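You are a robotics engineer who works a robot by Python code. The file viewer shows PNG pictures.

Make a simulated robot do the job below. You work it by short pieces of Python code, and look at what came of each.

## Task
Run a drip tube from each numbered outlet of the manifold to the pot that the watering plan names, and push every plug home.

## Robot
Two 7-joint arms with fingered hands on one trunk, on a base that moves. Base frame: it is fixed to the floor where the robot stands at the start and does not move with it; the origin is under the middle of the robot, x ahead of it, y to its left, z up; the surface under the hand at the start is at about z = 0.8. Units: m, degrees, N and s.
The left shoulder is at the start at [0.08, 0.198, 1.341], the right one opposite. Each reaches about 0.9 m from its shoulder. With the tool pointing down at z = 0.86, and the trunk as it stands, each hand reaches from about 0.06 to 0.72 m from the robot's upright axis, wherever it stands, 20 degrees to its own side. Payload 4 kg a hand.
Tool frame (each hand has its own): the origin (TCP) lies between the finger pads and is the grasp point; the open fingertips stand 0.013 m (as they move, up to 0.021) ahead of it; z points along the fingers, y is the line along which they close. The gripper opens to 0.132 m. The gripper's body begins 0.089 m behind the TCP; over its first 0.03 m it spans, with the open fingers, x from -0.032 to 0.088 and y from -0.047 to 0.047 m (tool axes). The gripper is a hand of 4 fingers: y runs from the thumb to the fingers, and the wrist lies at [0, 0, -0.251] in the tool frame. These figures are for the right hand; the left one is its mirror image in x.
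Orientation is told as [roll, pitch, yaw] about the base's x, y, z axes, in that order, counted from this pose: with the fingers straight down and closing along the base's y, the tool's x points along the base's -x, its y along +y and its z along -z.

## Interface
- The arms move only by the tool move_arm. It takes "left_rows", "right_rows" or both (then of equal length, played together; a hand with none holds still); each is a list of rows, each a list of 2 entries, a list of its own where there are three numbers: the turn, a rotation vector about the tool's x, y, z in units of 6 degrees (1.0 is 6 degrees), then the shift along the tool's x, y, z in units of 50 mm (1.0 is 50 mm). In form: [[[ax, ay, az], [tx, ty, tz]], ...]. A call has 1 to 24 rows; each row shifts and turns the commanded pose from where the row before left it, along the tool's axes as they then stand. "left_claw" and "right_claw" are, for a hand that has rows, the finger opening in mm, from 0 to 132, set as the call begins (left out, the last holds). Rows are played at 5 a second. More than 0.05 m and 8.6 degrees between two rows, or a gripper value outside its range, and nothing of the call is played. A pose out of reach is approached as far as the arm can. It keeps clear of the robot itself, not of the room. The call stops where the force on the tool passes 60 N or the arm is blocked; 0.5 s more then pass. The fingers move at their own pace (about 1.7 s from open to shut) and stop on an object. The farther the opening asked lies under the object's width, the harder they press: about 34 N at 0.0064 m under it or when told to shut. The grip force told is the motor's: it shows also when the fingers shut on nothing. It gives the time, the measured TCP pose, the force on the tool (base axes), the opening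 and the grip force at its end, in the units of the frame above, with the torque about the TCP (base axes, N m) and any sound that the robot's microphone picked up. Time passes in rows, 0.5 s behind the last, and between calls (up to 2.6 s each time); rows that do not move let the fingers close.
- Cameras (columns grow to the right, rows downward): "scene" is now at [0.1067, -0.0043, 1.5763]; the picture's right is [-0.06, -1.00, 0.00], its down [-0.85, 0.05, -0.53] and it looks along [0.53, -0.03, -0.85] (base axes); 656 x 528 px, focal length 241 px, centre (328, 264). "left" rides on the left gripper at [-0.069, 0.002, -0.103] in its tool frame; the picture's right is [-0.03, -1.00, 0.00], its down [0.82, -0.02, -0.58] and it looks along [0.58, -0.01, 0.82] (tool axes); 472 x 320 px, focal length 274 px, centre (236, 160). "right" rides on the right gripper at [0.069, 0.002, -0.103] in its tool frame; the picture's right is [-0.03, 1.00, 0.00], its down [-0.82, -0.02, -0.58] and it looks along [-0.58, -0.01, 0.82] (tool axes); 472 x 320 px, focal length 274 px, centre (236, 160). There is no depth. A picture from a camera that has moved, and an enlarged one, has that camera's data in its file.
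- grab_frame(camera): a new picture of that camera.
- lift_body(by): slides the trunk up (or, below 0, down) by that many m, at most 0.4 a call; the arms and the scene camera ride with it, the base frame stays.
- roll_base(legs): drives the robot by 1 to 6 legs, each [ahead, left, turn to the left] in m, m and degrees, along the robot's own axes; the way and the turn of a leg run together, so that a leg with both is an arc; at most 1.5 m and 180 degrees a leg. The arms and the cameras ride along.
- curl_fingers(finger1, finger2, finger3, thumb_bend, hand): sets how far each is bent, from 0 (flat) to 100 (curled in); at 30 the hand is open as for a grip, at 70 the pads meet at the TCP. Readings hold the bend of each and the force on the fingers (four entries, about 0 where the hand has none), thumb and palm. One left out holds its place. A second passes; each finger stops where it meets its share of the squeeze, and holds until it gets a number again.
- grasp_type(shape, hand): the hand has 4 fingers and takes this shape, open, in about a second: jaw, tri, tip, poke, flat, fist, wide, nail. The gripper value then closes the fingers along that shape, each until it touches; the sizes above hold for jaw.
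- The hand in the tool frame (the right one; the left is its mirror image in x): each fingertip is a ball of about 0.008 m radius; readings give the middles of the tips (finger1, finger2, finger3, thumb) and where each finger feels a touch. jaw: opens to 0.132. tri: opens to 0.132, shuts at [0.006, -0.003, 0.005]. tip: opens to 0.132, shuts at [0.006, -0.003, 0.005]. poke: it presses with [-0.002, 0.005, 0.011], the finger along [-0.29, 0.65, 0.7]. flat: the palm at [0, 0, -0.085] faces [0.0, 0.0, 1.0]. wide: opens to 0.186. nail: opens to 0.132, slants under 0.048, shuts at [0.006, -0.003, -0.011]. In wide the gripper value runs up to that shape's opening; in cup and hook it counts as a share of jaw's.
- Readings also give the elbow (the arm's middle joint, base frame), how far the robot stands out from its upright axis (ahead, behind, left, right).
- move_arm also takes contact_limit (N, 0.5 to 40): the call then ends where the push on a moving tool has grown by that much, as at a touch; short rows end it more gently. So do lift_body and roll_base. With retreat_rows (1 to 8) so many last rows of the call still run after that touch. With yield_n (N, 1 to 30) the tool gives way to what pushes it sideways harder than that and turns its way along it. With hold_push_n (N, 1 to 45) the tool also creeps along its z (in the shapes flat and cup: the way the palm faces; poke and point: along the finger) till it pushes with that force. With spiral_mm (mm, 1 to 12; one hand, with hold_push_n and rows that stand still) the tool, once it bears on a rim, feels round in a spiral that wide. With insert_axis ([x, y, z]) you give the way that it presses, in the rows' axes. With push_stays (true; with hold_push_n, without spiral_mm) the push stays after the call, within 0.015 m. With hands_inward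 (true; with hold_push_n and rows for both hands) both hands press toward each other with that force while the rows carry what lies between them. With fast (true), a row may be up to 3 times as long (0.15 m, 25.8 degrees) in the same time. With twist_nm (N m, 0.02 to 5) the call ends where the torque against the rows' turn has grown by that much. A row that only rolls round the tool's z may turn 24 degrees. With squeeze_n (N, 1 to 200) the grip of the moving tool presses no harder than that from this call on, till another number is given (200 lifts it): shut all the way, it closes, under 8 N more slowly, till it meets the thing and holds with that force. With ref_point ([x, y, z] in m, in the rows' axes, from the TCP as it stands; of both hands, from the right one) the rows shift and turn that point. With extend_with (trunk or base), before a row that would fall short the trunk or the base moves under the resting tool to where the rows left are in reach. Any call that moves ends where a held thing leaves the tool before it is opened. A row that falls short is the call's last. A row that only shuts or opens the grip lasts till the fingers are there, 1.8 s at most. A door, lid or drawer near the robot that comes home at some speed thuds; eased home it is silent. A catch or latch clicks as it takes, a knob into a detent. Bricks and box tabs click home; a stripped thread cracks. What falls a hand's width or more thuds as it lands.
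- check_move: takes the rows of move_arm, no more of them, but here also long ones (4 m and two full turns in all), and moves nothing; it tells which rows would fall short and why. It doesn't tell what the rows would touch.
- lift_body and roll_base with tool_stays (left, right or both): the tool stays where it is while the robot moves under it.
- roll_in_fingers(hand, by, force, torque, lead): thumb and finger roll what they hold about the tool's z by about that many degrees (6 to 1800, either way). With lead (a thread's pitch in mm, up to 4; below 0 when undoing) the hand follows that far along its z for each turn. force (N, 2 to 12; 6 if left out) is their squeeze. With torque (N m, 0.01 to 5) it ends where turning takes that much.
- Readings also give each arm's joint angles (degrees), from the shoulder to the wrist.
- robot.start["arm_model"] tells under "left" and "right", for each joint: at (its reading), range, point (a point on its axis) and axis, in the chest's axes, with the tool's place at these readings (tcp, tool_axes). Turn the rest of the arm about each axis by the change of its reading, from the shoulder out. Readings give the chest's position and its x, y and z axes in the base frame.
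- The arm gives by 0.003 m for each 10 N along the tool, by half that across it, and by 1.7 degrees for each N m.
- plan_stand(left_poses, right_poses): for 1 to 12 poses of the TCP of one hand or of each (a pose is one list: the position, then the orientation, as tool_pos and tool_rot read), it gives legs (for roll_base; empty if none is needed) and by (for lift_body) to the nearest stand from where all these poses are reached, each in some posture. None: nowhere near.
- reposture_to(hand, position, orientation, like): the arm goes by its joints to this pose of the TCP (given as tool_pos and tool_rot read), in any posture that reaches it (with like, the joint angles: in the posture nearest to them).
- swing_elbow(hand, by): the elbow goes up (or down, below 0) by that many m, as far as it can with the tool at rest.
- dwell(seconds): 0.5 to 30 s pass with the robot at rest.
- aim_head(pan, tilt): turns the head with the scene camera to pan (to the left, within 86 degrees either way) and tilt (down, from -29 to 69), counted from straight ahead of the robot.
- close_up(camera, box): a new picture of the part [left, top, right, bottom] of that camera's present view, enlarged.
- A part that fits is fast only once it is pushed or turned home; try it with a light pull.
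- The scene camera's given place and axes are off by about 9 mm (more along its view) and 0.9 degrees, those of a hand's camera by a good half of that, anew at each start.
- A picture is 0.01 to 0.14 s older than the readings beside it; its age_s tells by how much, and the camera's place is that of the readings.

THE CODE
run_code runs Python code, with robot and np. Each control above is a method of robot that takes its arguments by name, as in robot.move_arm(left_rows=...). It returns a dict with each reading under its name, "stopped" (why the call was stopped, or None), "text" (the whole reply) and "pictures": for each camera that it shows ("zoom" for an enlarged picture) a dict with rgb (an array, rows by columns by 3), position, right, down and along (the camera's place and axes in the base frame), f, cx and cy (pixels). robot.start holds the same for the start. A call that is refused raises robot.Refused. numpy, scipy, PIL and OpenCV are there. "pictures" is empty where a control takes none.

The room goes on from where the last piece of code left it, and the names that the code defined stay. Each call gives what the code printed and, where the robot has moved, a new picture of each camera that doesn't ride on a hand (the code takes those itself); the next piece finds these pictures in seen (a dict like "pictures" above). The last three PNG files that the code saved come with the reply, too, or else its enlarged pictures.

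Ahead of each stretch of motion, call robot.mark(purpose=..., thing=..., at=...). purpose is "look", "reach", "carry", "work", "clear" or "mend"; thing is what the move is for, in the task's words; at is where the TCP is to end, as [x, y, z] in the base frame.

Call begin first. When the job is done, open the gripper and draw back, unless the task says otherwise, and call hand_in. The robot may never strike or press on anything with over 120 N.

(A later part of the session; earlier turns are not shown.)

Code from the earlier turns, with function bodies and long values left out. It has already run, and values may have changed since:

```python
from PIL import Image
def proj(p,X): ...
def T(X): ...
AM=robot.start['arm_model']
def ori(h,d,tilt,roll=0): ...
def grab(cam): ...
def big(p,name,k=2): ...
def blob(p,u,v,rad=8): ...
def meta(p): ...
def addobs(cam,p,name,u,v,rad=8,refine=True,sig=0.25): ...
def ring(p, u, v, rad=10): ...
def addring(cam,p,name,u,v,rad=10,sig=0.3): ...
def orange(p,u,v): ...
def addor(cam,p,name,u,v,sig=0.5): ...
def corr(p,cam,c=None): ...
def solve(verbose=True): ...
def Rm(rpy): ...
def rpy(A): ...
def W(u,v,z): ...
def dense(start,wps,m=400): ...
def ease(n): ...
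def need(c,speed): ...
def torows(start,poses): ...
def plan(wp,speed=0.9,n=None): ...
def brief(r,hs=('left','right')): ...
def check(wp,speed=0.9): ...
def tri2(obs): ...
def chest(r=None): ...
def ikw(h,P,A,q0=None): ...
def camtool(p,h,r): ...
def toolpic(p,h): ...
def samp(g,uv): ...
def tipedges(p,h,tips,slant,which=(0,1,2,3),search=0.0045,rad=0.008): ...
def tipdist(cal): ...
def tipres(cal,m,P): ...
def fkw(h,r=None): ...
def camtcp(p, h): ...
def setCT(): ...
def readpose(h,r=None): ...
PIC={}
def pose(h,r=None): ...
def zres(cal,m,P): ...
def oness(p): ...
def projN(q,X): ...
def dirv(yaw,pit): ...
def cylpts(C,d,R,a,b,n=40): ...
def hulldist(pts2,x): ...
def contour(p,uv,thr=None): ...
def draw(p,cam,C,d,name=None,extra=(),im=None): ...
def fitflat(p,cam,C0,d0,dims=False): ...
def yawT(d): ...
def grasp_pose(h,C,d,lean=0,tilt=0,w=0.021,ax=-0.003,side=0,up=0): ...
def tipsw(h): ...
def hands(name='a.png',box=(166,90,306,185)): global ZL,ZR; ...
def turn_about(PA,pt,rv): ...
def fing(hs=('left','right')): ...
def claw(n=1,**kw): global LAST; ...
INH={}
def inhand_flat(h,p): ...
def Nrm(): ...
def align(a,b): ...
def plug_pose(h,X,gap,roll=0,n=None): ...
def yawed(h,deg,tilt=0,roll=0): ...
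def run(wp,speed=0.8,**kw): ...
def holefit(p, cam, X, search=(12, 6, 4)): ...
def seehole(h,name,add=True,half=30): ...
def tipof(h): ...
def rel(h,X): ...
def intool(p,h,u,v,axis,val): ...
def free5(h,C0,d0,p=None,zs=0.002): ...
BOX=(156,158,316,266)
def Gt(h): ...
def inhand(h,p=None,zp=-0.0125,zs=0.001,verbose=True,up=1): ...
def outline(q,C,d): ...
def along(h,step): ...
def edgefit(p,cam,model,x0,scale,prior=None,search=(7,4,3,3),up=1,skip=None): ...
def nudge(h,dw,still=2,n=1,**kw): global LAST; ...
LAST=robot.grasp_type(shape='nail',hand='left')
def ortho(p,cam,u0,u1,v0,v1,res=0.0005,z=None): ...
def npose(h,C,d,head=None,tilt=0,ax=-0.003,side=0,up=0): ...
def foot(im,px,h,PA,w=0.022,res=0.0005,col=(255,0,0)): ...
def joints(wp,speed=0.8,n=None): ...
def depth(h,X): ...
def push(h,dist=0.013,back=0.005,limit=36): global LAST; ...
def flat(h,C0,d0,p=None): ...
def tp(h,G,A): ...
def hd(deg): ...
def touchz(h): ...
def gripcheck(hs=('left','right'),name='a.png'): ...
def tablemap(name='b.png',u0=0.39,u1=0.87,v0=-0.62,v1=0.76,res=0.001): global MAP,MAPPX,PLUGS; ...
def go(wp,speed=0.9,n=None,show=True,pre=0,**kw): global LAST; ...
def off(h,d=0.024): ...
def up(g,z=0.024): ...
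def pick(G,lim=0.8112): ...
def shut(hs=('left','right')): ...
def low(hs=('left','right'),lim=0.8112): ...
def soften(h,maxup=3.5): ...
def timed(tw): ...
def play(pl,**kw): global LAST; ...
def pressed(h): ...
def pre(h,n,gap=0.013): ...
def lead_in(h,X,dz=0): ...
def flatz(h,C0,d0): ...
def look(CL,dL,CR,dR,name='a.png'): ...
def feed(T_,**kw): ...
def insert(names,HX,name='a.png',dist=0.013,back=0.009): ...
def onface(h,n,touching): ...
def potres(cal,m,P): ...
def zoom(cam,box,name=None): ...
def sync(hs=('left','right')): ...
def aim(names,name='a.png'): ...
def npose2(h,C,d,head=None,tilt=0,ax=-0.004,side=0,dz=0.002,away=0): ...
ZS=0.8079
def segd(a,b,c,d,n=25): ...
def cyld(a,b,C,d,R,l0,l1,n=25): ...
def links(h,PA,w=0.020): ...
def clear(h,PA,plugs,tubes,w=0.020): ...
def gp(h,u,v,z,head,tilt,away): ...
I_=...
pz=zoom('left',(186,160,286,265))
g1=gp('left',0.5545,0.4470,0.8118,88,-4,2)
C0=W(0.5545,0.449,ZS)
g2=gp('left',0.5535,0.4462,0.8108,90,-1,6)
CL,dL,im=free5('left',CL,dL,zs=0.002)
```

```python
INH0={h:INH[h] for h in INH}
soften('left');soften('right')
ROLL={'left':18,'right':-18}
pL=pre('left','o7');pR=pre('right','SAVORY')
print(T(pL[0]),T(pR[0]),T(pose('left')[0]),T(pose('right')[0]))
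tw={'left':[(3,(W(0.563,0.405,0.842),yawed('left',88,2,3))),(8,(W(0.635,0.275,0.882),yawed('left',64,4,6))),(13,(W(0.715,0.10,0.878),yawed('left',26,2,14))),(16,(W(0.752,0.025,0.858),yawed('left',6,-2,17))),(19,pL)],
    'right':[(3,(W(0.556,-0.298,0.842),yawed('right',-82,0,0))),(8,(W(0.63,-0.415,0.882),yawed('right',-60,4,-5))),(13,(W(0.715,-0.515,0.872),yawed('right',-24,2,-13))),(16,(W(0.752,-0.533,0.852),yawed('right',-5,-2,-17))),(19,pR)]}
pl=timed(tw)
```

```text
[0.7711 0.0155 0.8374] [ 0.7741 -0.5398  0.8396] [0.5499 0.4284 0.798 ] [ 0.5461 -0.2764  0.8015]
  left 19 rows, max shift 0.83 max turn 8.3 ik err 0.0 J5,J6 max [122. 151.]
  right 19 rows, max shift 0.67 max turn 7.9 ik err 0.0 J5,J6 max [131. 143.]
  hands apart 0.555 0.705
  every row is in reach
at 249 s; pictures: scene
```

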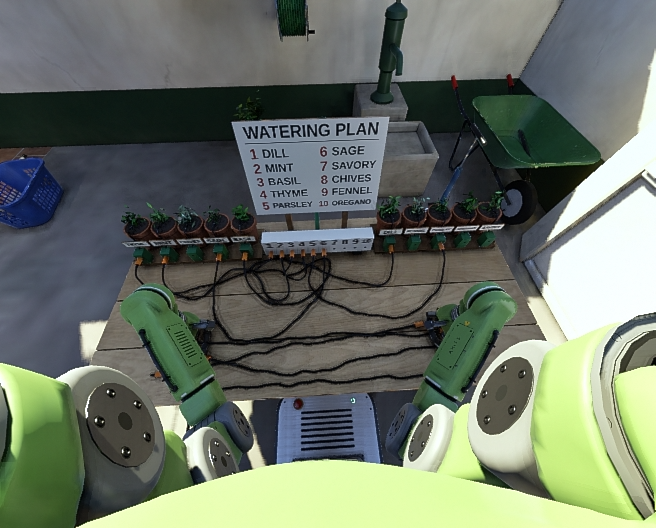

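```python
print(LAST['left_joint angles'],LAST['left_contact_force'],[j['range'] for j in AM['left']['joints']] if 'joints' in AM['left'] else AM['left'].keys())
robot.mark(purpose='carry',thing='drip tube to outlet 7 and the SAVORY socket',at=list(map(float,pL[0])))
r=play(pl)
names={'left':'o7','right':'SAVORY'}
HX=aim(names)
tablemap()
```

```text
[34.4, -19.4, 24.0, 103.8, 116.2, 149.2, 83.9] [0.7, -0.2, 0.1] dict_keys(['at', 'range', 'point', 'axis', 'slides', 'tcp', 'tool_axes'])
t 253.6 stopped None chest z 1.3165 heard None
   at left [0.7714 0.0173 0.8366] err [ 0.3  1.8 -0.7] F [0.3 0.1 0.5] q [-35.6, 37.0, 13.7, 40.9, 118.5, 132.4, 77.2]
   at right [ 0.7748 -0.5405  0.8394] err [ 0.7 -0.7 -0.2] F [-0.2  0.6  0.4] q [35.8, 43.0, 1.8, 48.4, 131.3, 102.6, 23.2]
  left ff [0.0, 27.2, 28.2, 0.0] touch z -0.01085
  left in hand: ahead,y,z mm [ 22.8  -0.2 -10.7] yaw,nose-down deg [ 0.9 -7. ] (134, 63, 0.47)
  hole o7 offset left,up, radius mm [ 2.27 -0.    3.51] 40 0.21
  tip in, left, up mm [-11.7   0.3  -3.1] yaw,up deg [-0.9  3.4]
  right ff [0.0, 26.1, 27.5, 0.1] touch z -0.00715
  right in hand: ahead,y,z mm [22.3 -0.  -9.8] yaw,nose-down deg [ 0.5 -5.8] (129, 58, 0.48)
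  hole SAVORY offset left,up, radius mm [1.62 0.24 3.51] 40 0.2
  tip in, left, up mm [-12.4  -2.9  -1.6] yaw,up deg [0.7 2.2]
[(0.6145, -0.2507, 92.0, 152.0), (0.4289, -0.3066, 93.0, 350.0)]
at 262 s; pictures: scene, a.png, b.png
```

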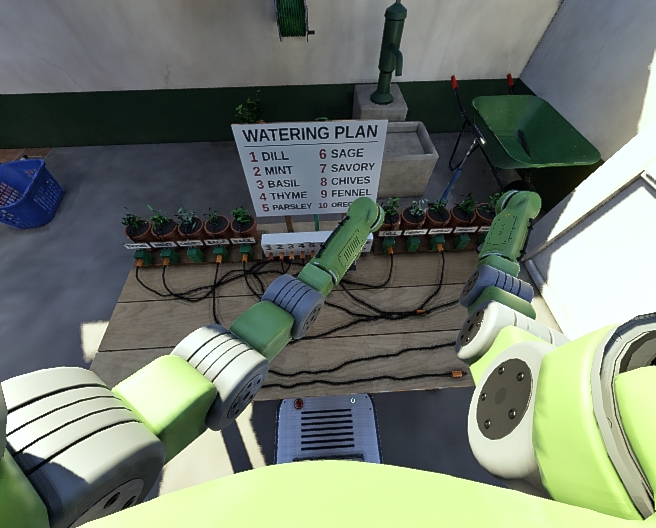

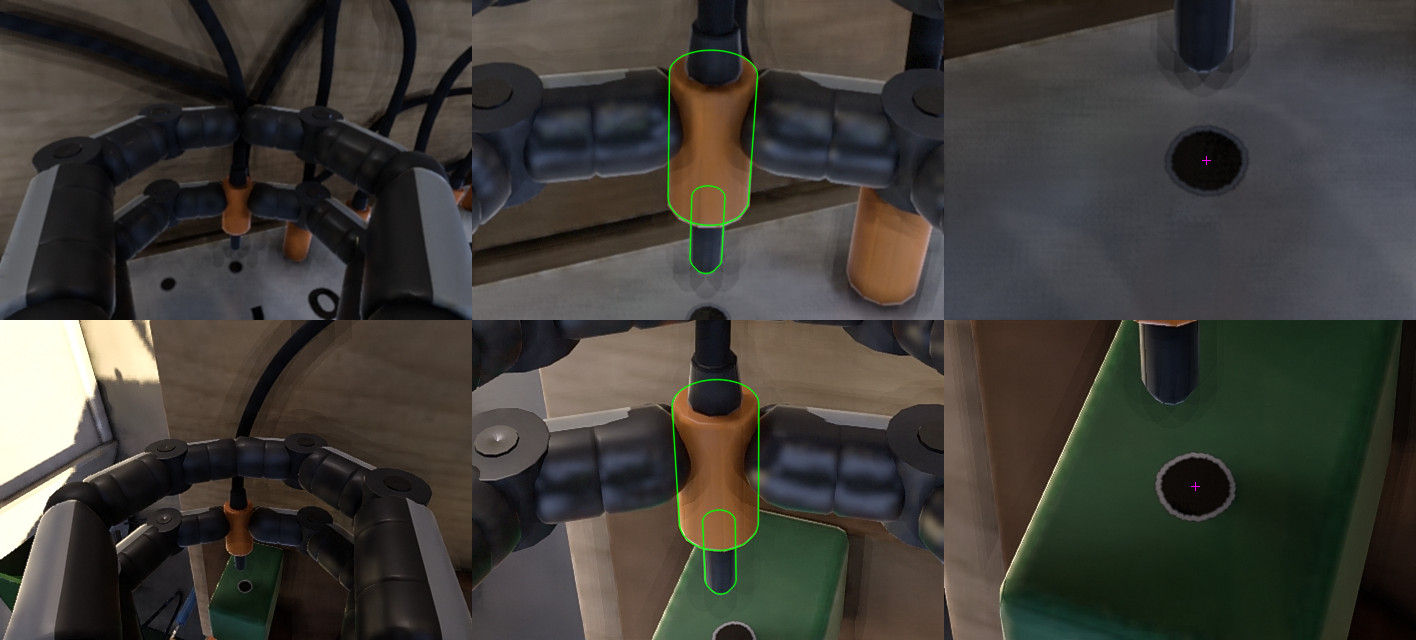

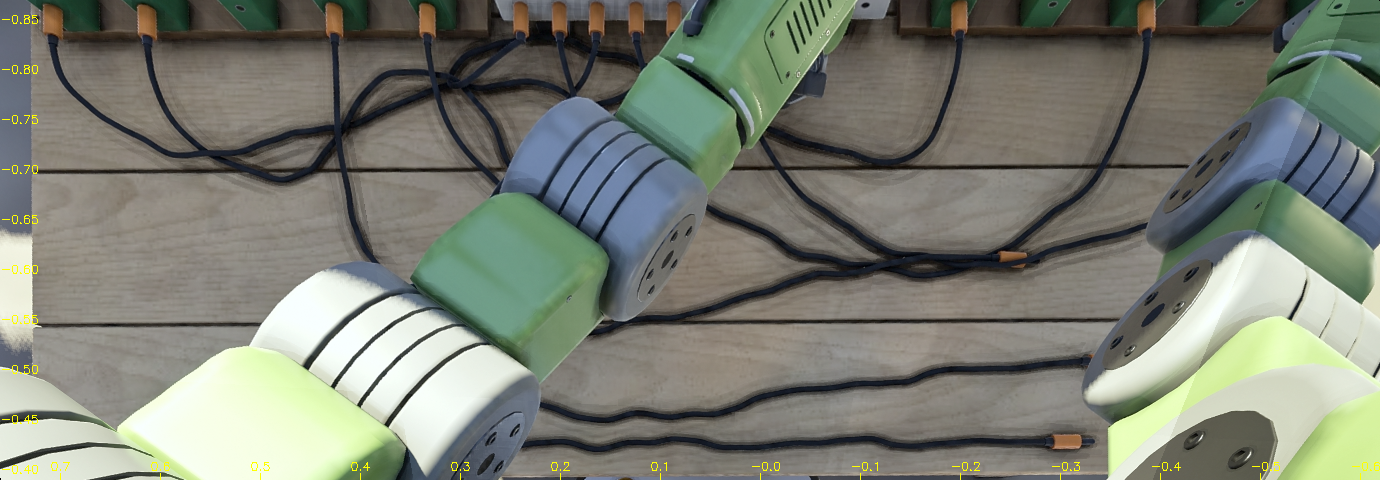

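```python
S=corr(grab('scene'),'scene')
uv=proj(S,W(0.612,-0.18,ZS));print(uv)
z1=zoom('scene',[uv[0]-52,uv[1]-30,uv[0]+57,uv[1]+30]);print(z1['rgb'].shape)
im=(255*(z1['rgb']/255.)**0.6).astype(np.uint8)
Image.fromarray(im).resize((im.shape[1]*2,im.shape[0]*2),Image.LANCZOS).save('a.png')
```

```text
[398.6909 313.1632]
(528, 656, 3)
at 265 s; pictures: a.png
```

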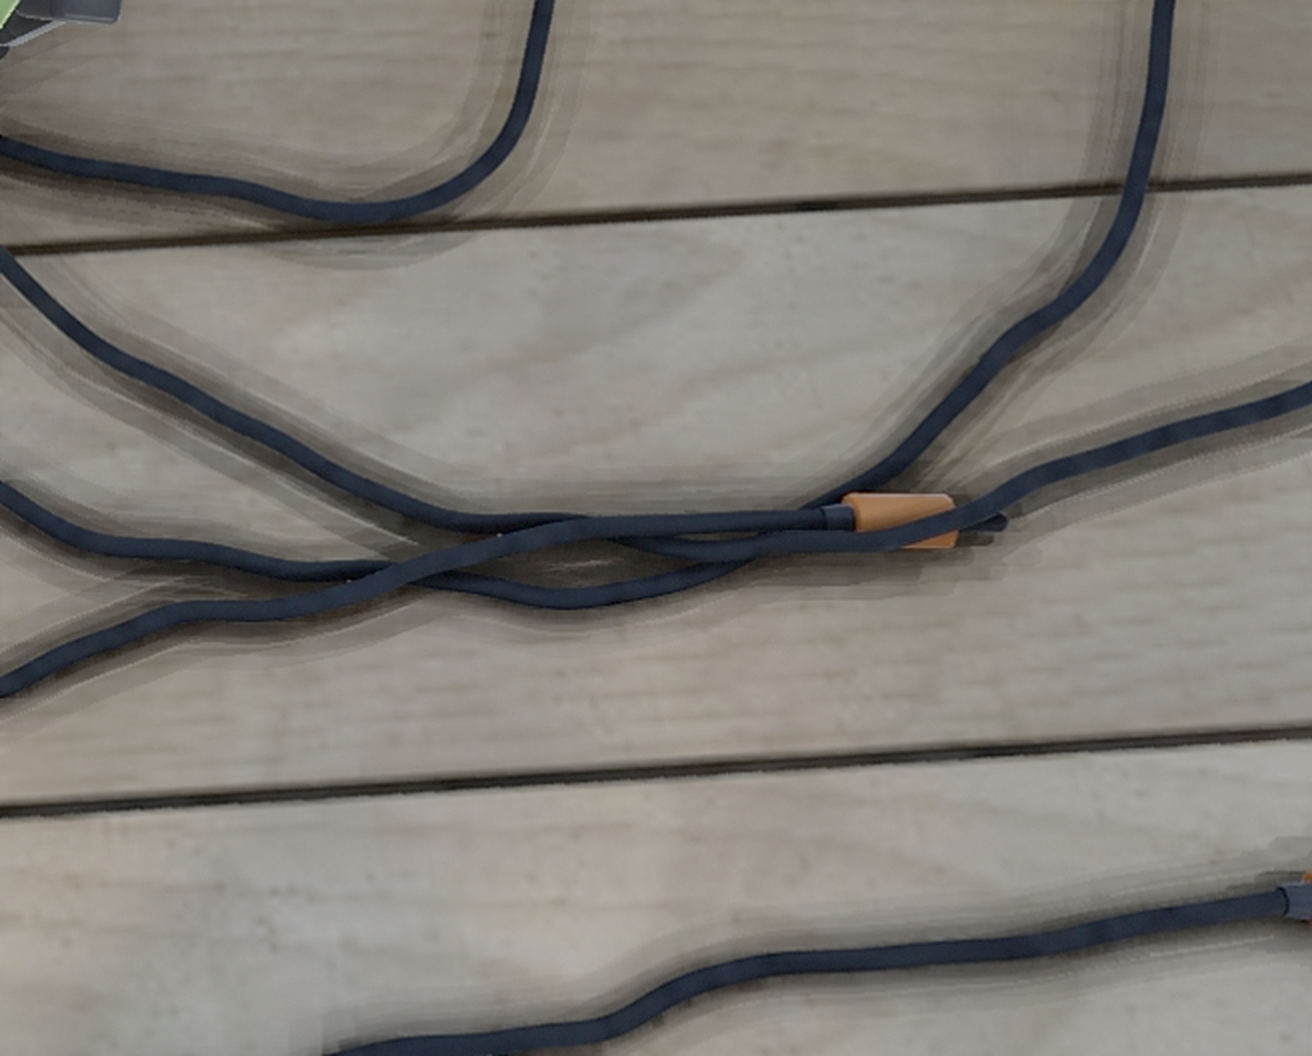

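```python
soften('left');soften('right')
ok=insert(names,HX);print(ok)
```

```text
left fed to 8.5 mm, F [-3.8  0.3  2.2] None
  right fed to 6.7 mm, F [-4.4  0.1  1.3] None
  left t 269.8 heard snap stopped None moved [ 8.  -0.5  0.9] F [ 5.6 -0.3 -0.8] ff [0.0, 29.6, 28.9, 0.0]
  right t 272.0 heard snap stopped None moved [8.1 0.1 0.5] F [-2.3  0.1 -0.9] ff [0.1, 29.6, 31.7, 0.0]
   left depth 14.1 touch [None, [0.0182, 0.0068, -0.0109], [0.0179, -0.0074, -0.0111], None]
   right depth 15.9 touch [None, [-0.0183, 0.0069, -0.008], [-0.0169, -0.0071, -0.0089], None]
{'left': 'snap', 'right': 'snap'}
at 272 s; pictures: scene, a.png
```

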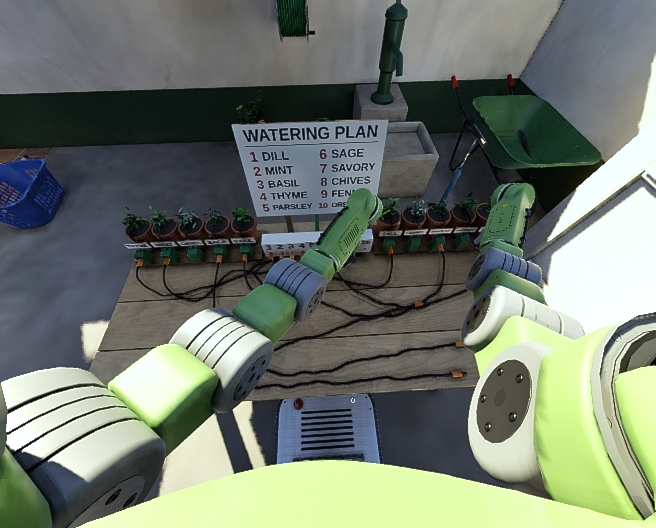

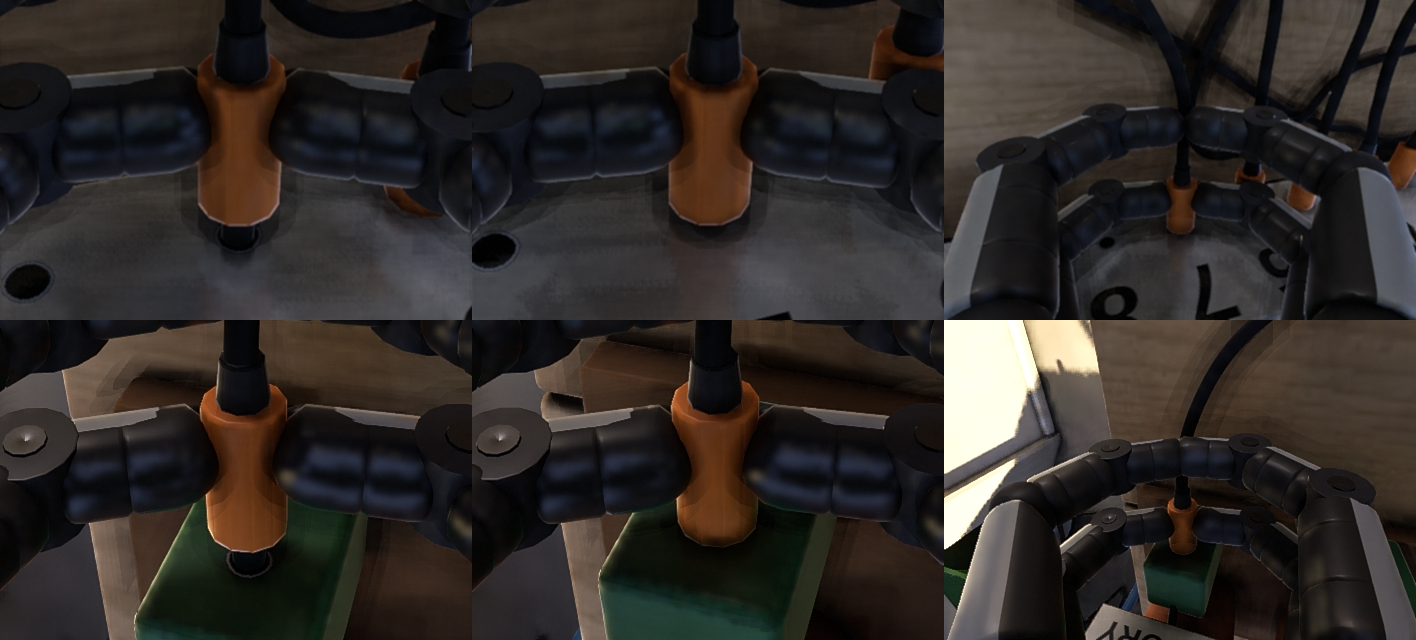

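```python
tablemap()
z1=zoom('scene',[uv[0]-52,uv[1]-30,uv[0]+57,uv[1]+30])
im=(255*(z1['rgb']/255.)**0.6).astype(np.uint8)
Image.fromarray(im[100:400]).resize((656*2,600),Image.LANCZOS).save('a.png')
print(AM['left']['range'],AM['left']['at'])
```

```text
[(0.6401, -0.2508, 102.0, 356.0), (0.5083, -0.3409, 83.0, 291.0), (0.4292, -0.3066, 91.0, 335.0)]
[[-107.0, 107.0], [-66.0, 124.0], [-26.0, 95.0], [2.0, 147.0], [-164.0, 164.0], [-164.0, 164.0], [-172.0, 172.0]] [-4.8, -58.06, 87.02, 83.13, 120.97, 146.59, -144.23]
at 272 s; pictures: b.png, a.png
```

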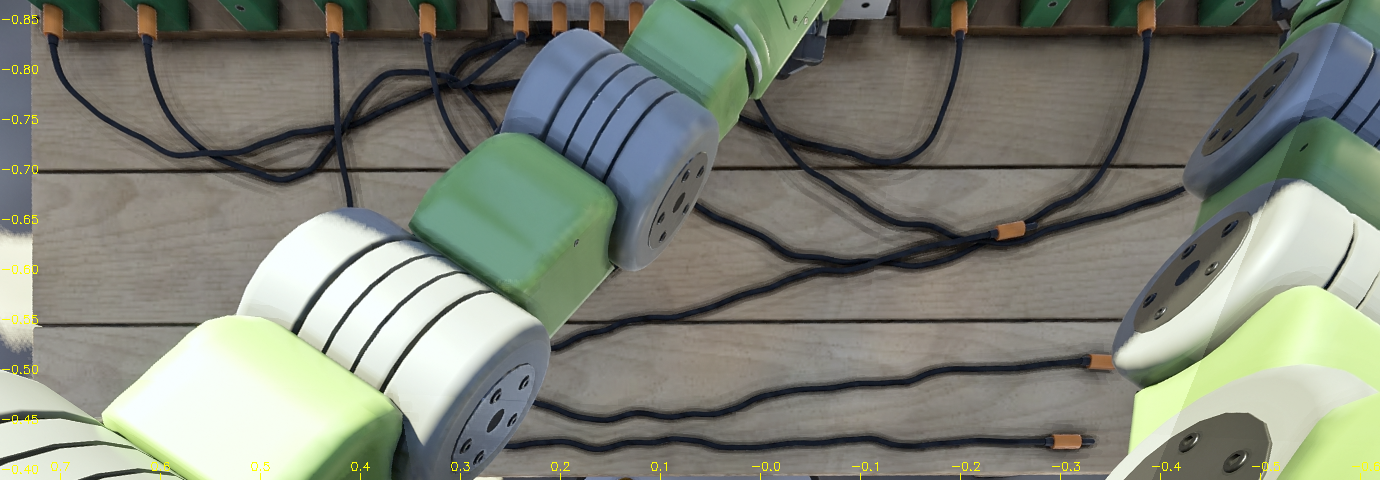

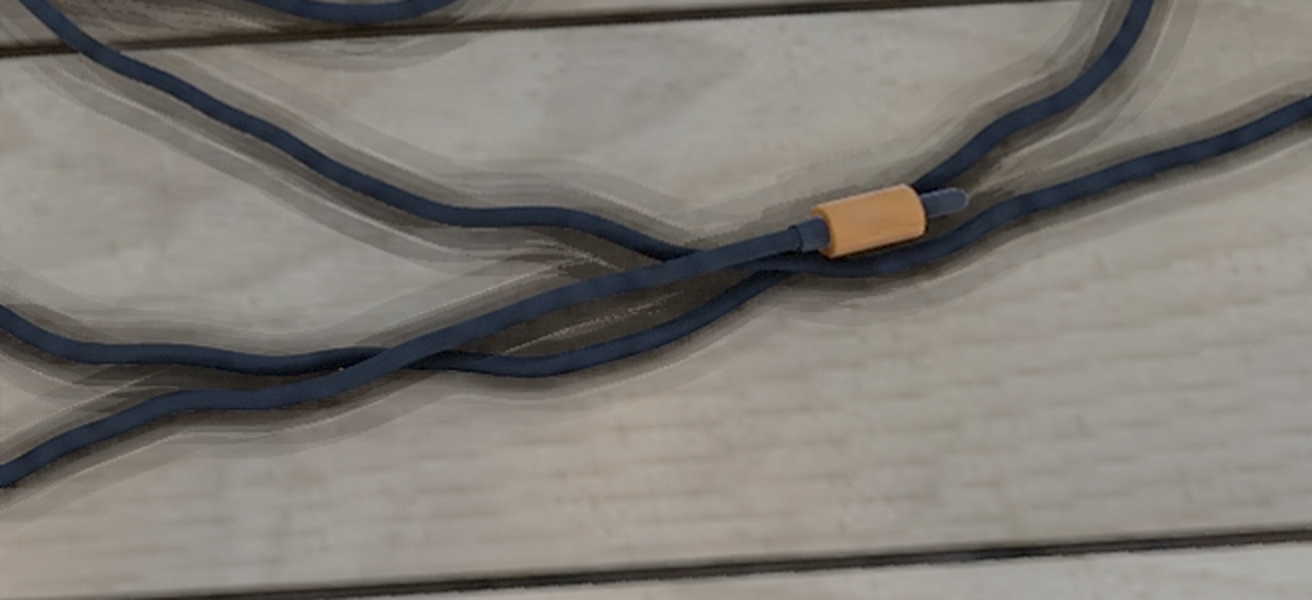

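```python
CL,dL=W(0.504,0.400,ZS),hd(68)
CR,dR=W(0.506,-0.341,ZS),hd(-96)
gL=npose2('left',CL,dL,head=74,tilt=0,away=6,dz=0.003)
gR=npose2('right',CR,dR,head=-93,tilt=0)
wp={'left':[off('left'),(W(0.755,0.035,0.882),yawed('left',8,3,14)),(W(0.62,0.25,0.872),yawed('left',50,6,6)),up(gL,0.026)],
    'right':[off('right'),(W(0.745,-0.515,0.875),yawed('right',-14,3,-12)),(W(0.60,-0.40,0.855),yawed('right',-62,4,-3)),up(gR,0.022)]}
Q=joints(wp,0.85)
print(Q['left'][-1].round(),Q['right'][-1].round(),ikw('left',*gL,Q['left'][-1]),ikw('right',*gR,Q['right'][-1]))
```

```text
left 15 rows; max err 0.0 min q [-35. -44.   7.  34. 112. 125.  76.] max q [ 30.  46.  72. 110. 123. 147.  88.] max step [ 9. 20. 28.  9.  3.  5.  4.]
  right 15 rows; max err 0.0 min q [ 34. -33.  -2.  39. 126.  97.  23.] max q [ 47.  51.  61. 104. 133. 139.  83.] max step [ 3. 11. 13.  9.  3.  8.  6.]
[ 30. -41.  39. 110. 118. 144.  76.] [ 47. -33.  37. 104. 127. 139.  83.] (array([ 29.5633, -36.0008,  28.1629, 112.1018, 122.4744, 138.9646,  80.0228]), np.float64(0.0005882462227886207)) (array([ 46.9415, -28.1345,  27.4587, 107.0713, 129.6745, 134.9194,  85.749 ]), np.float64(0.0004110118375711475))
at 272 s; pictures: none, as the robot has not moved
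```

```python
robot.mark(purpose='reach',thing='the two plugs of the drip tube for outlet 8',at=list(map(float,up(gL,0.026)[0])))
r=run(wp,0.8,pre=1,left_claw=20,right_claw=20)
imL,pxL=ortho(PIC['left'],'left',0.43,0.58,0.32,0.53,res=0.0003,z=ZS)
imR,pxR=ortho(PIC['right'],'right',0.43,0.58,-0.42,-0.25,res=0.0003,z=ZS)
Image.fromarray(np.hstack([imL,imR])).save('c.png')
Image.fromarray(np.hstack([PIC['left']['rgb'],PIC['right']['rgb']])).save('a.png')
tablemap()
```

```text
t 277.2 stopped None chest z 1.3166 heard None
   at left [0.4955 0.3805 0.8256] err [-1.   1.2 -0.3] 0.3 rows 16 F [-0.4 -0.8  0.2]
   at right [ 0.5062 -0.3201  0.821 ] err [-1.2 -1.   0.1] 0.2 rows 16 F [-0.5  0.  -0.5]
[(0.6405, -0.2508, 103.0, 345.0), (0.5136, 0.3954, 96.0, 69.0)]
at 277 s; pictures: scene, c.png, a.png, b.png
```

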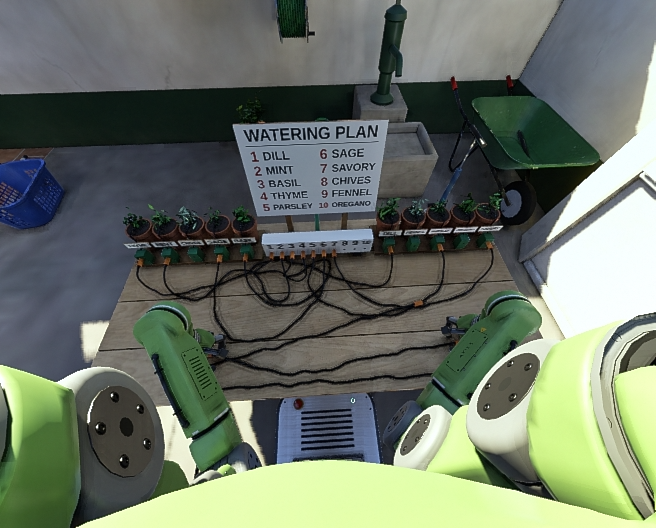

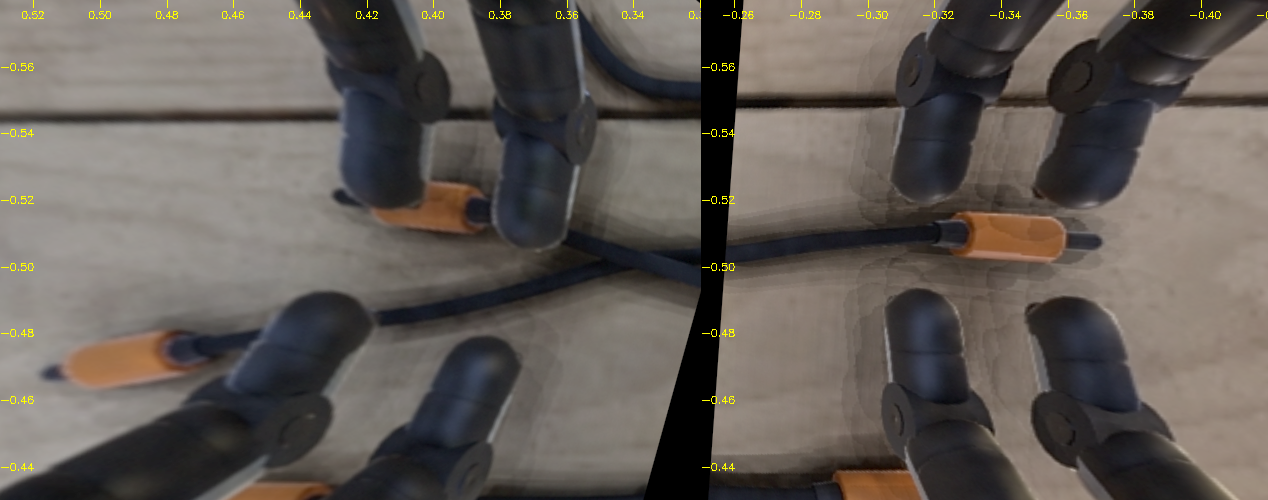

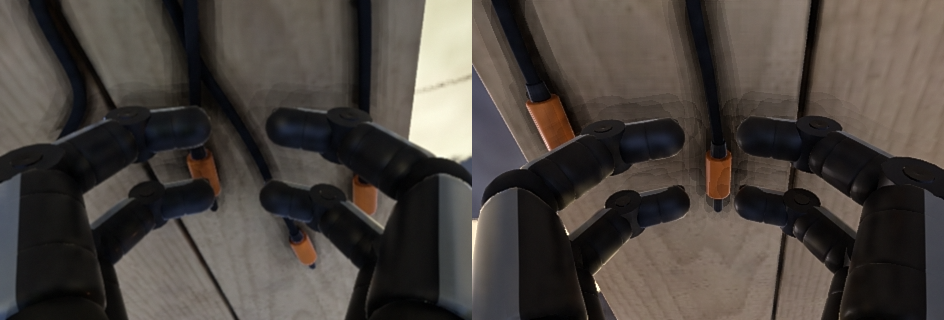

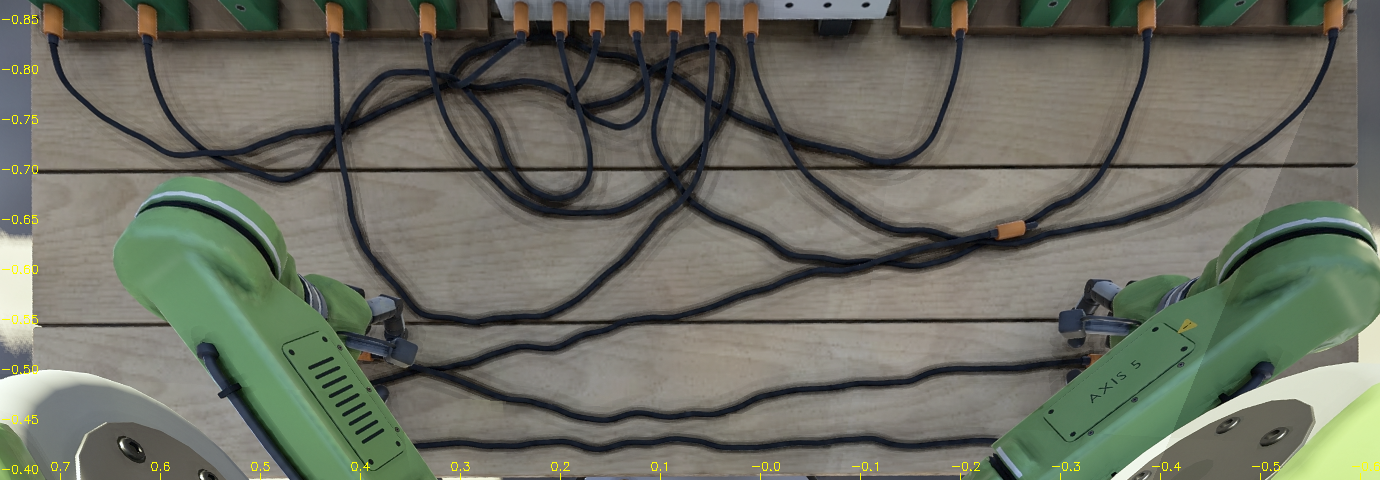

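```python
CL,dL=W(0.5183,0.401,ZS),hd(84.4)
uv=proj(corr(PIC['left'],'left'),CL);p=zoom('left',[uv[0]-75,uv[1]-46,uv[0]+75,uv[1]+56])
x,e,im=edgefit(p,'left',lambda x:(np.r_[x[:2],ZS],dirv(x[2],0)),np.r_[CL[:2],np.arctan2(dL[1],dL[0])],[1e-3,1e-3,0.02],search=(4,3,3))
print(T(np.r_[x[:2],ZS]),yawT(dirv(x[2],0)),e)
CL2,dL2=np.r_[x[:2],ZS],dirv(x[2],0)
CR,dR,im2=flatz('right',W(0.509,-0.343,ZS),hd(-94))
Image.fromarray(np.hstack([im,im2])).save('a.png')
```

```text
[0.5184 0.4009 0.8079] 84.06096126543602 (105, 39, 0.22)
  plug right [ 0.5091 -0.3403  0.808 ] -93.3 (152, 52, 0.21)
at 277 s; pictures: a.png
```

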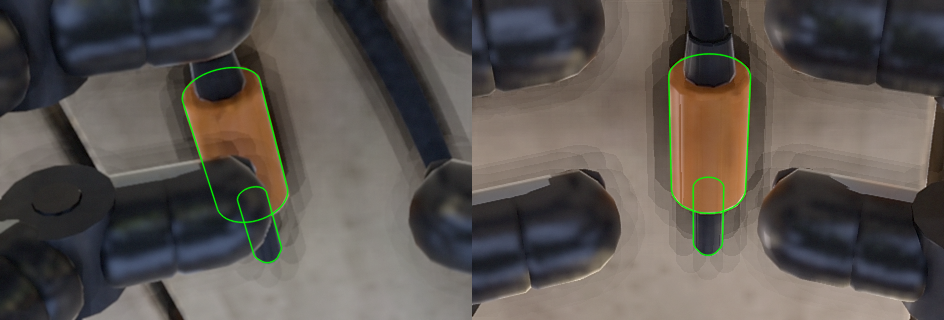

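```python
CL,dL=CL2,dL2
gL=npose2('left',CL,dL,head=88,tilt=-1.5,away=3,dz=0.0026,ax=-0.004)
gR=npose2('right',CR,dR,head=-93,tilt=-0.5,dz=0.0022,ax=-0.004)
tH=[W(0.483,0.43,0.8045),W(0.488,0.40,0.8045),W(0.497,0.362,0.8045),W(0.503,0.33,0.8045)]
tI=[W(0.5165,0.383,0.8075),W(0.509,0.36,0.808),W(0.502,0.335,0.81)]
print(clear('left',gL,{'I':(CL,dL)},{'tH':tH,'tI':tI}))
robot.mark(purpose='reach',thing='the two plugs of the drip tube for outlet 8',at=list(map(float,gL[0])))
r=run({'left':[up(gL,0.014),gL],'right':[up(gR,0.012),gR]},n=5)
fing()
if low(lim=0.8122): shut()
else: hands(box=BOX)
```

```text
{'Rnear': {'tab': np.float64(2.9), 'tH': np.float64(-2.9), 'tI': np.float64(0.1)}, 'Rfar': {'tab': np.float64(1.0)}, 'Fnear': {'tab': np.float64(1.9), 'I': np.float64(3.5), 'tH': np.float64(0.3)}, 'Ffar': {'tab': np.float64(0.1), 'I': np.float64(3.2)}}
t 278.6 stopped None chest z 1.3106 heard None
   at left [0.5171 0.3779 0.8002] err [ 0.3 -0.8  0.2] 0.4 rows 5 F [-1.  -0.8  3.9]
   at right [ 0.5093 -0.317   0.8   ] err [-1.   1.3  0.7] 0.2 rows 5 F [-0.4  0.5  0.7]
  left w 0.0213 g 0.0 ff [0.0, 0.0, 0.0, 0.0, 0.0, 0.0] tips [[-0.0186, 0.0181, -0.0106], [0.0185, 0.0182, -0.0116], [0.018, -0.0183, -0.0115], [-0.0187, -0.0188, -0.0114]] touch None
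  right w 0.0208 g 0.1 ff [0.1, 0.0, 0.1, 0.1, 0.0, 0.0] tips [[0.0174, 0.0182, -0.0114], [-0.0185, 0.0187, -0.0112], [-0.0186, -0.0177, -0.0104], [0.0172, -0.0175, -0.0107]] touch None
  tips z {'left': array([0.8102, 0.8123]), 'right': array([0.811 , 0.8102])} [None, None]
  left ff [0.0, 25.3, 25.9, 0.1] touch z -0.007500000000000001 table z -0.0084 tips [[0.0105, -0.0131], [-0.0134, -0.0114]]
  left in hand: ahead,y,z mm [23.9 -1.  -9.3] yaw,nose-down deg [ 1.7 -4.7] (132, 58, 0.46)
  right ff [0.0, 26.5, 27.6, 0.0] touch z -0.0088 table z -0.0083 tips [[0.0112, -0.012], [-0.0115, -0.0118]]
  right in hand: ahead,y,z mm [ 22.9   0.2 -10.2] yaw,nose-down deg [ 1.5 -5.4] (128, 56, 0.39)
at 280 s; pictures: scene, a.png
```

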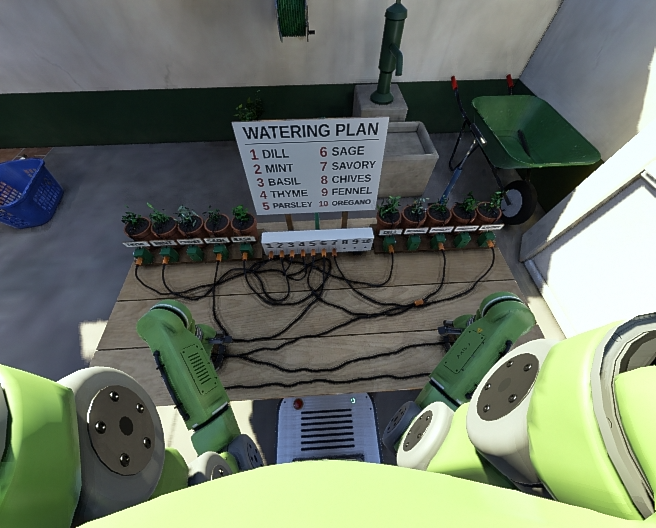

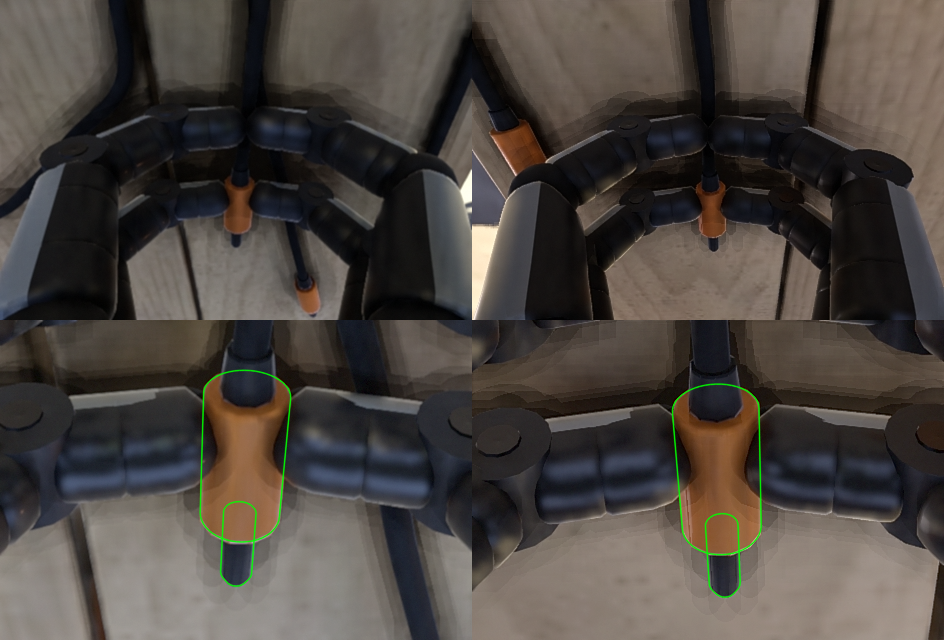

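```python
soften('left');soften('right')
ROLL={'left':0,'right':18}
pL=pre('left','CHIVES');pR=pre('right','o8')
tw={'left':[(4,(W(0.535,0.398,0.862),yawed('left',86,6,0))),(8,(W(0.615,0.462,0.918),yawed('left',64,9,0))),(12,(W(0.70,0.50,0.912),yawed('left',34,6,0))),(16,(W(0.752,0.496,0.856),yawed('left',7,-1,0))),(19,pL)],
    'right':[(4,(W(0.528,-0.302,0.862),yawed('right',-88,6,0))),(8,(W(0.612,-0.235,0.918),yawed('right',-64,9,5))),(12,(W(0.70,-0.125,0.912),yawed('right',-35,6,11))),(16,(W(0.752,-0.035,0.858),yawed('right',-7,-1,17))),(19,pR)]}
pl=timed(tw)
def jq(pl):
    for h,pp in pl[1].items():
        q=np.array(LAST[h+'_joint angles'],float);Q=[]
        for P,A in pp: q,e=ikw(h,P,A,q);Q.append(q)
        print(h,'J6',np.array(Q)[:,5].round(),'end',Q[-1].round())
if pl: jq(pl)
```

```text
left 19 rows, max shift 0.68 max turn 8.3 ik err 0.0 J5,J6 max [134. 145.]
  right 19 rows, max shift 0.75 max turn 9.1 ik err 0.0 J5,J6 max [148. 146.]
  hands apart 0.511 0.704
  every row is in reach
at 280 s; pictures: scene
```

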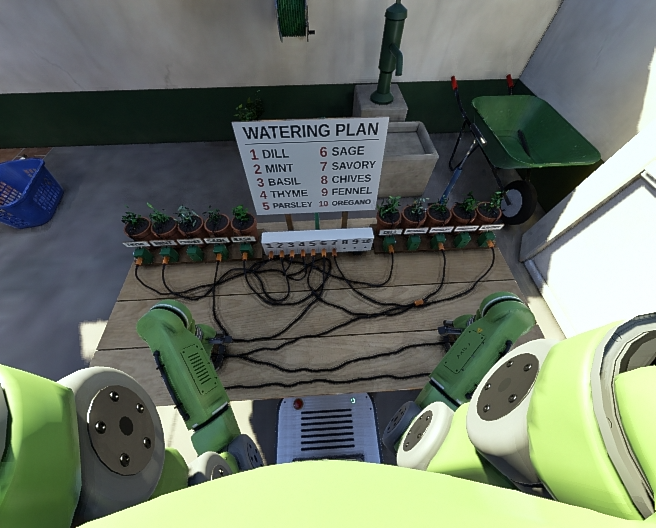

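```python
ts=[4,8,13,17,20]
tw={h:[(t_,w_[1]) for t_,w_ in zip(ts,tw[h])] for h in tw}
pl=timed(tw)
if pl:
    robot.mark(purpose='carry',thing='drip tube to outlet 8 and the CHIVES socket',at=list(map(float,pR[0])))
    r=play(pl)
    names={'right':'o8','left':'CHIVES'}
    HX=aim(names)
    tablemap()
```

```text
left 20 rows, max shift 0.68 max turn 8.3 ik err 0.0 J5,J6 max [134. 145.]
  right 20 rows, max shift 0.71 max turn 9.2 ik err 0.0 J5,J6 max [148. 146.]
  hands apart 0.511 0.703
  every row is in reach
at 280 s; pictures: scene
```

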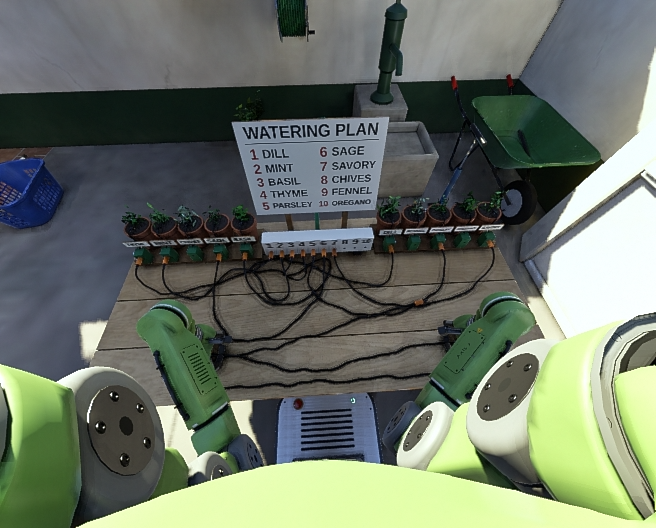

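```python
tw={'left':[(4,(W(0.535,0.398,0.862),yawed('left',80,6,0))),(8,(W(0.615,0.462,0.918),yawed('left',57,9,0))),(12,(W(0.70,0.50,0.912),yawed('left',31,6,0))),(16,(W(0.752,0.496,0.856),yawed('left',8,0,0))),(19,pL)],
    'right':[(4,(W(0.528,-0.302,0.862),yawed('right',-82,6,1))),(8,(W(0.612,-0.235,0.918),yawed('right',-58,8,6))),(12,(W(0.70,-0.125,0.912),yawed('right',-33,5,12))),(16,(W(0.752,-0.035,0.858),yawed('right',-9,0,17))),(19,pR)]}
pl=timed(tw)
if pl:
    robot.mark(purpose='carry',thing='drip tube to outlet 8 and the CHIVES socket',at=list(map(float,pR[0])))
    r=play(pl)
    names={'right':'o8','left':'CHIVES'}
    HX=aim(names)
    tablemap()
```

```text
left 19 rows, max shift 0.68 max turn 6.8 ik err 0.0 J5,J6 max [135. 145.]
  right 19 rows, max shift 0.75 max turn 7.3 ik err 0.0 J5,J6 max [148. 145.]
  hands apart 0.511 0.704
  every row is in reach
t 285.3 stopped None chest z 1.3173 heard None
   at left [0.7674 0.4918 0.8432] err [0.3 1.  0.2] F [ 0.3 -0.5  0. ] q [26.5, 17.2, 28.8, 56.4, 129.7, 132.5, 16.8]
   at right [ 0.7737 -0.0205  0.8413] err [ 3.1 -0.1  0.3] F [-0.6 -0.8 -0.9] q [-3.9, 18.3, 6.8, 83.2, 144.5, 141.2, 46.4]
  right ff [0.0, 28.9, 29.4, 0.1] touch z -0.008
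  right in hand: ahead,y,z mm [23.   0.1 -9.9] yaw,nose-down deg [ 1.4 -3.9] (117, 54, 0.4)
  hole o8 offset left,up, radius mm [-0.68  0.9   3.49] 40 0.23
  tip in, left, up mm [-10.3   0.2  -1.5] yaw,up deg [-0.7  0.2]
  left ff [0.1, 28.2, 27.0, 0.1] touch z -0.0085
  left in hand: ahead,y,z mm [23.8 -0.9 -8.8] yaw,nose-down deg [ 0.7 -3.9] (121, 57, 0.45)
  hole CHIVES offset left,up, radius mm [0.05 0.65 3.5 ] 40 0.27
  tip in, left, up mm [-13.2   1.5   0.5] yaw,up deg [1.4 0.8]
[(0.6411, -0.2527, 99.0, 292.0)]
at 285 s; pictures: scene, a.png, b.png
```

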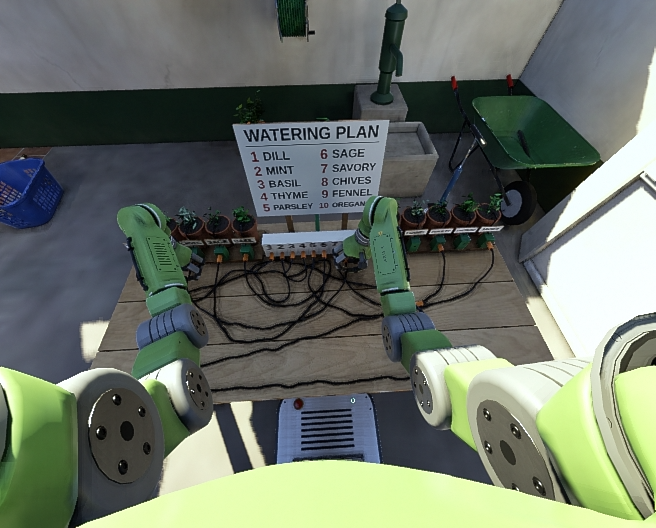

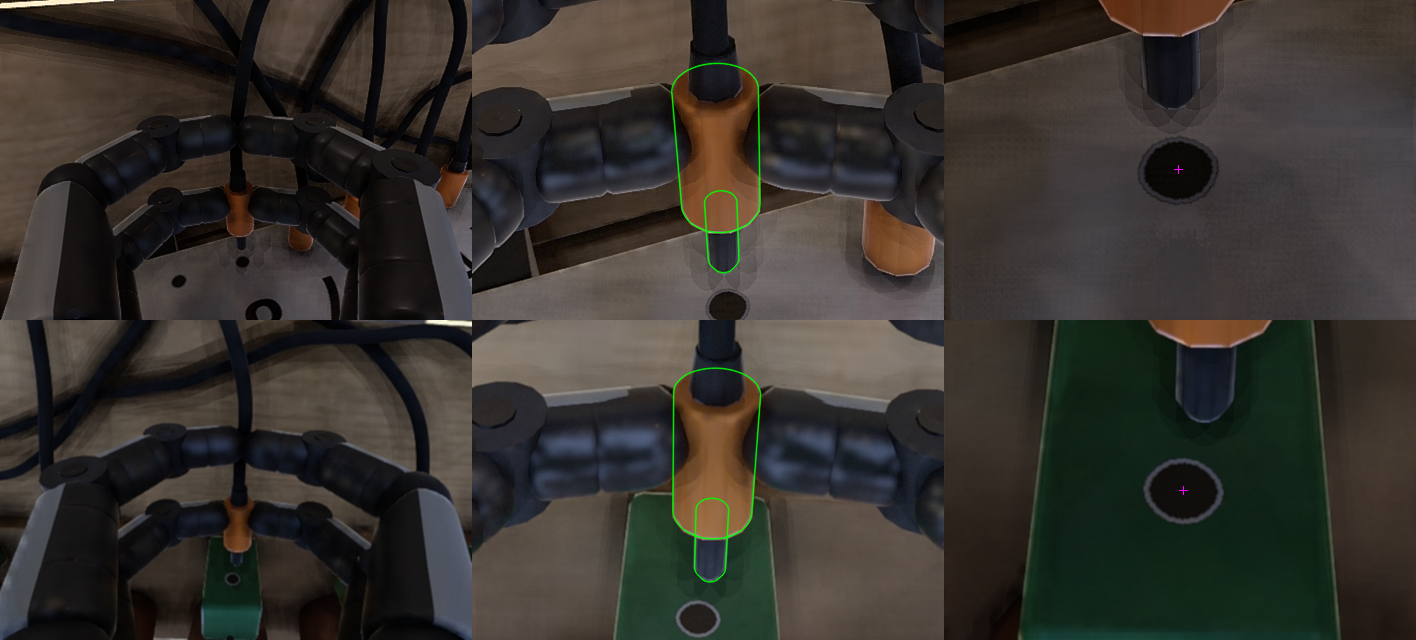

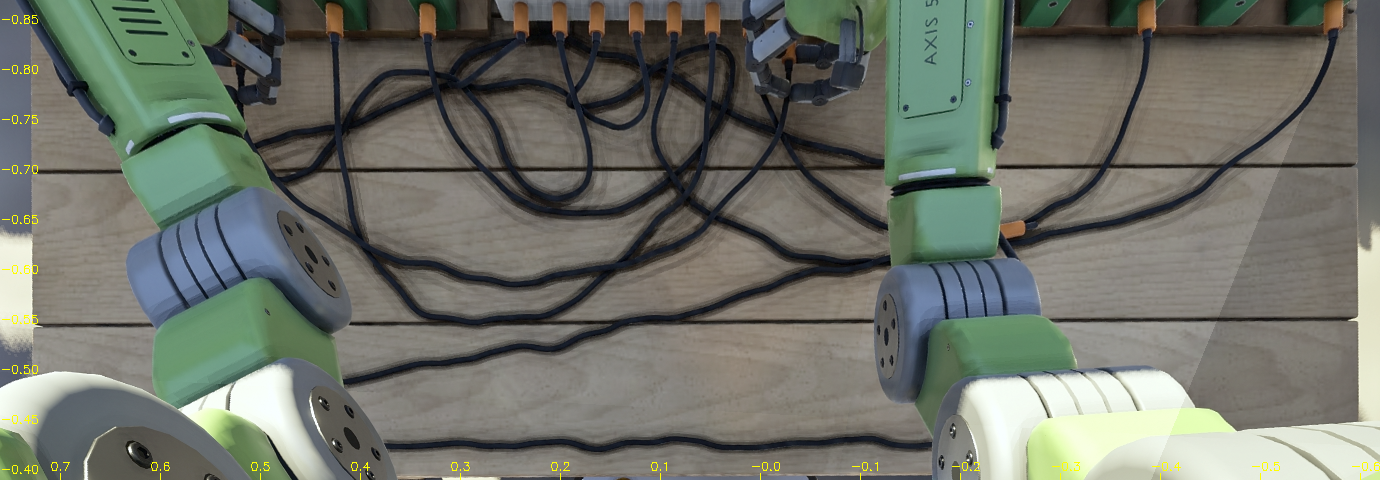

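```python
ok=insert(names,HX);print(ok)
```

```text
right fed to 7.4 mm, F [-1.7  1.1 -0.4] None
  left fed to 8.5 mm, F [-3.   1.6  1.5] None
  right t 289.6 heard snap stopped None moved [ 8.  -0.5  0.7] F [ 5.2  0.8 -1.2] ff [0.1, 29.7, 30.2, 0.0]
  left t 291.6 heard snap stopped None moved [7.  1.2 0.5] F [3.6 2.3 0.1] ff [0.0, 28.6, 28.9, 0.0]
   right depth 14.7 touch [None, [-0.0186, 0.0068, -0.0078], [-0.0169, -0.0059, -0.008], None]
   left depth 16.3 touch [None, [0.0181, 0.0042, -0.0071], [0.0174, -0.0074, -0.009], None]
{'right': 'snap', 'left': 'snap'}
at 292 s; pictures: scene, a.png
```

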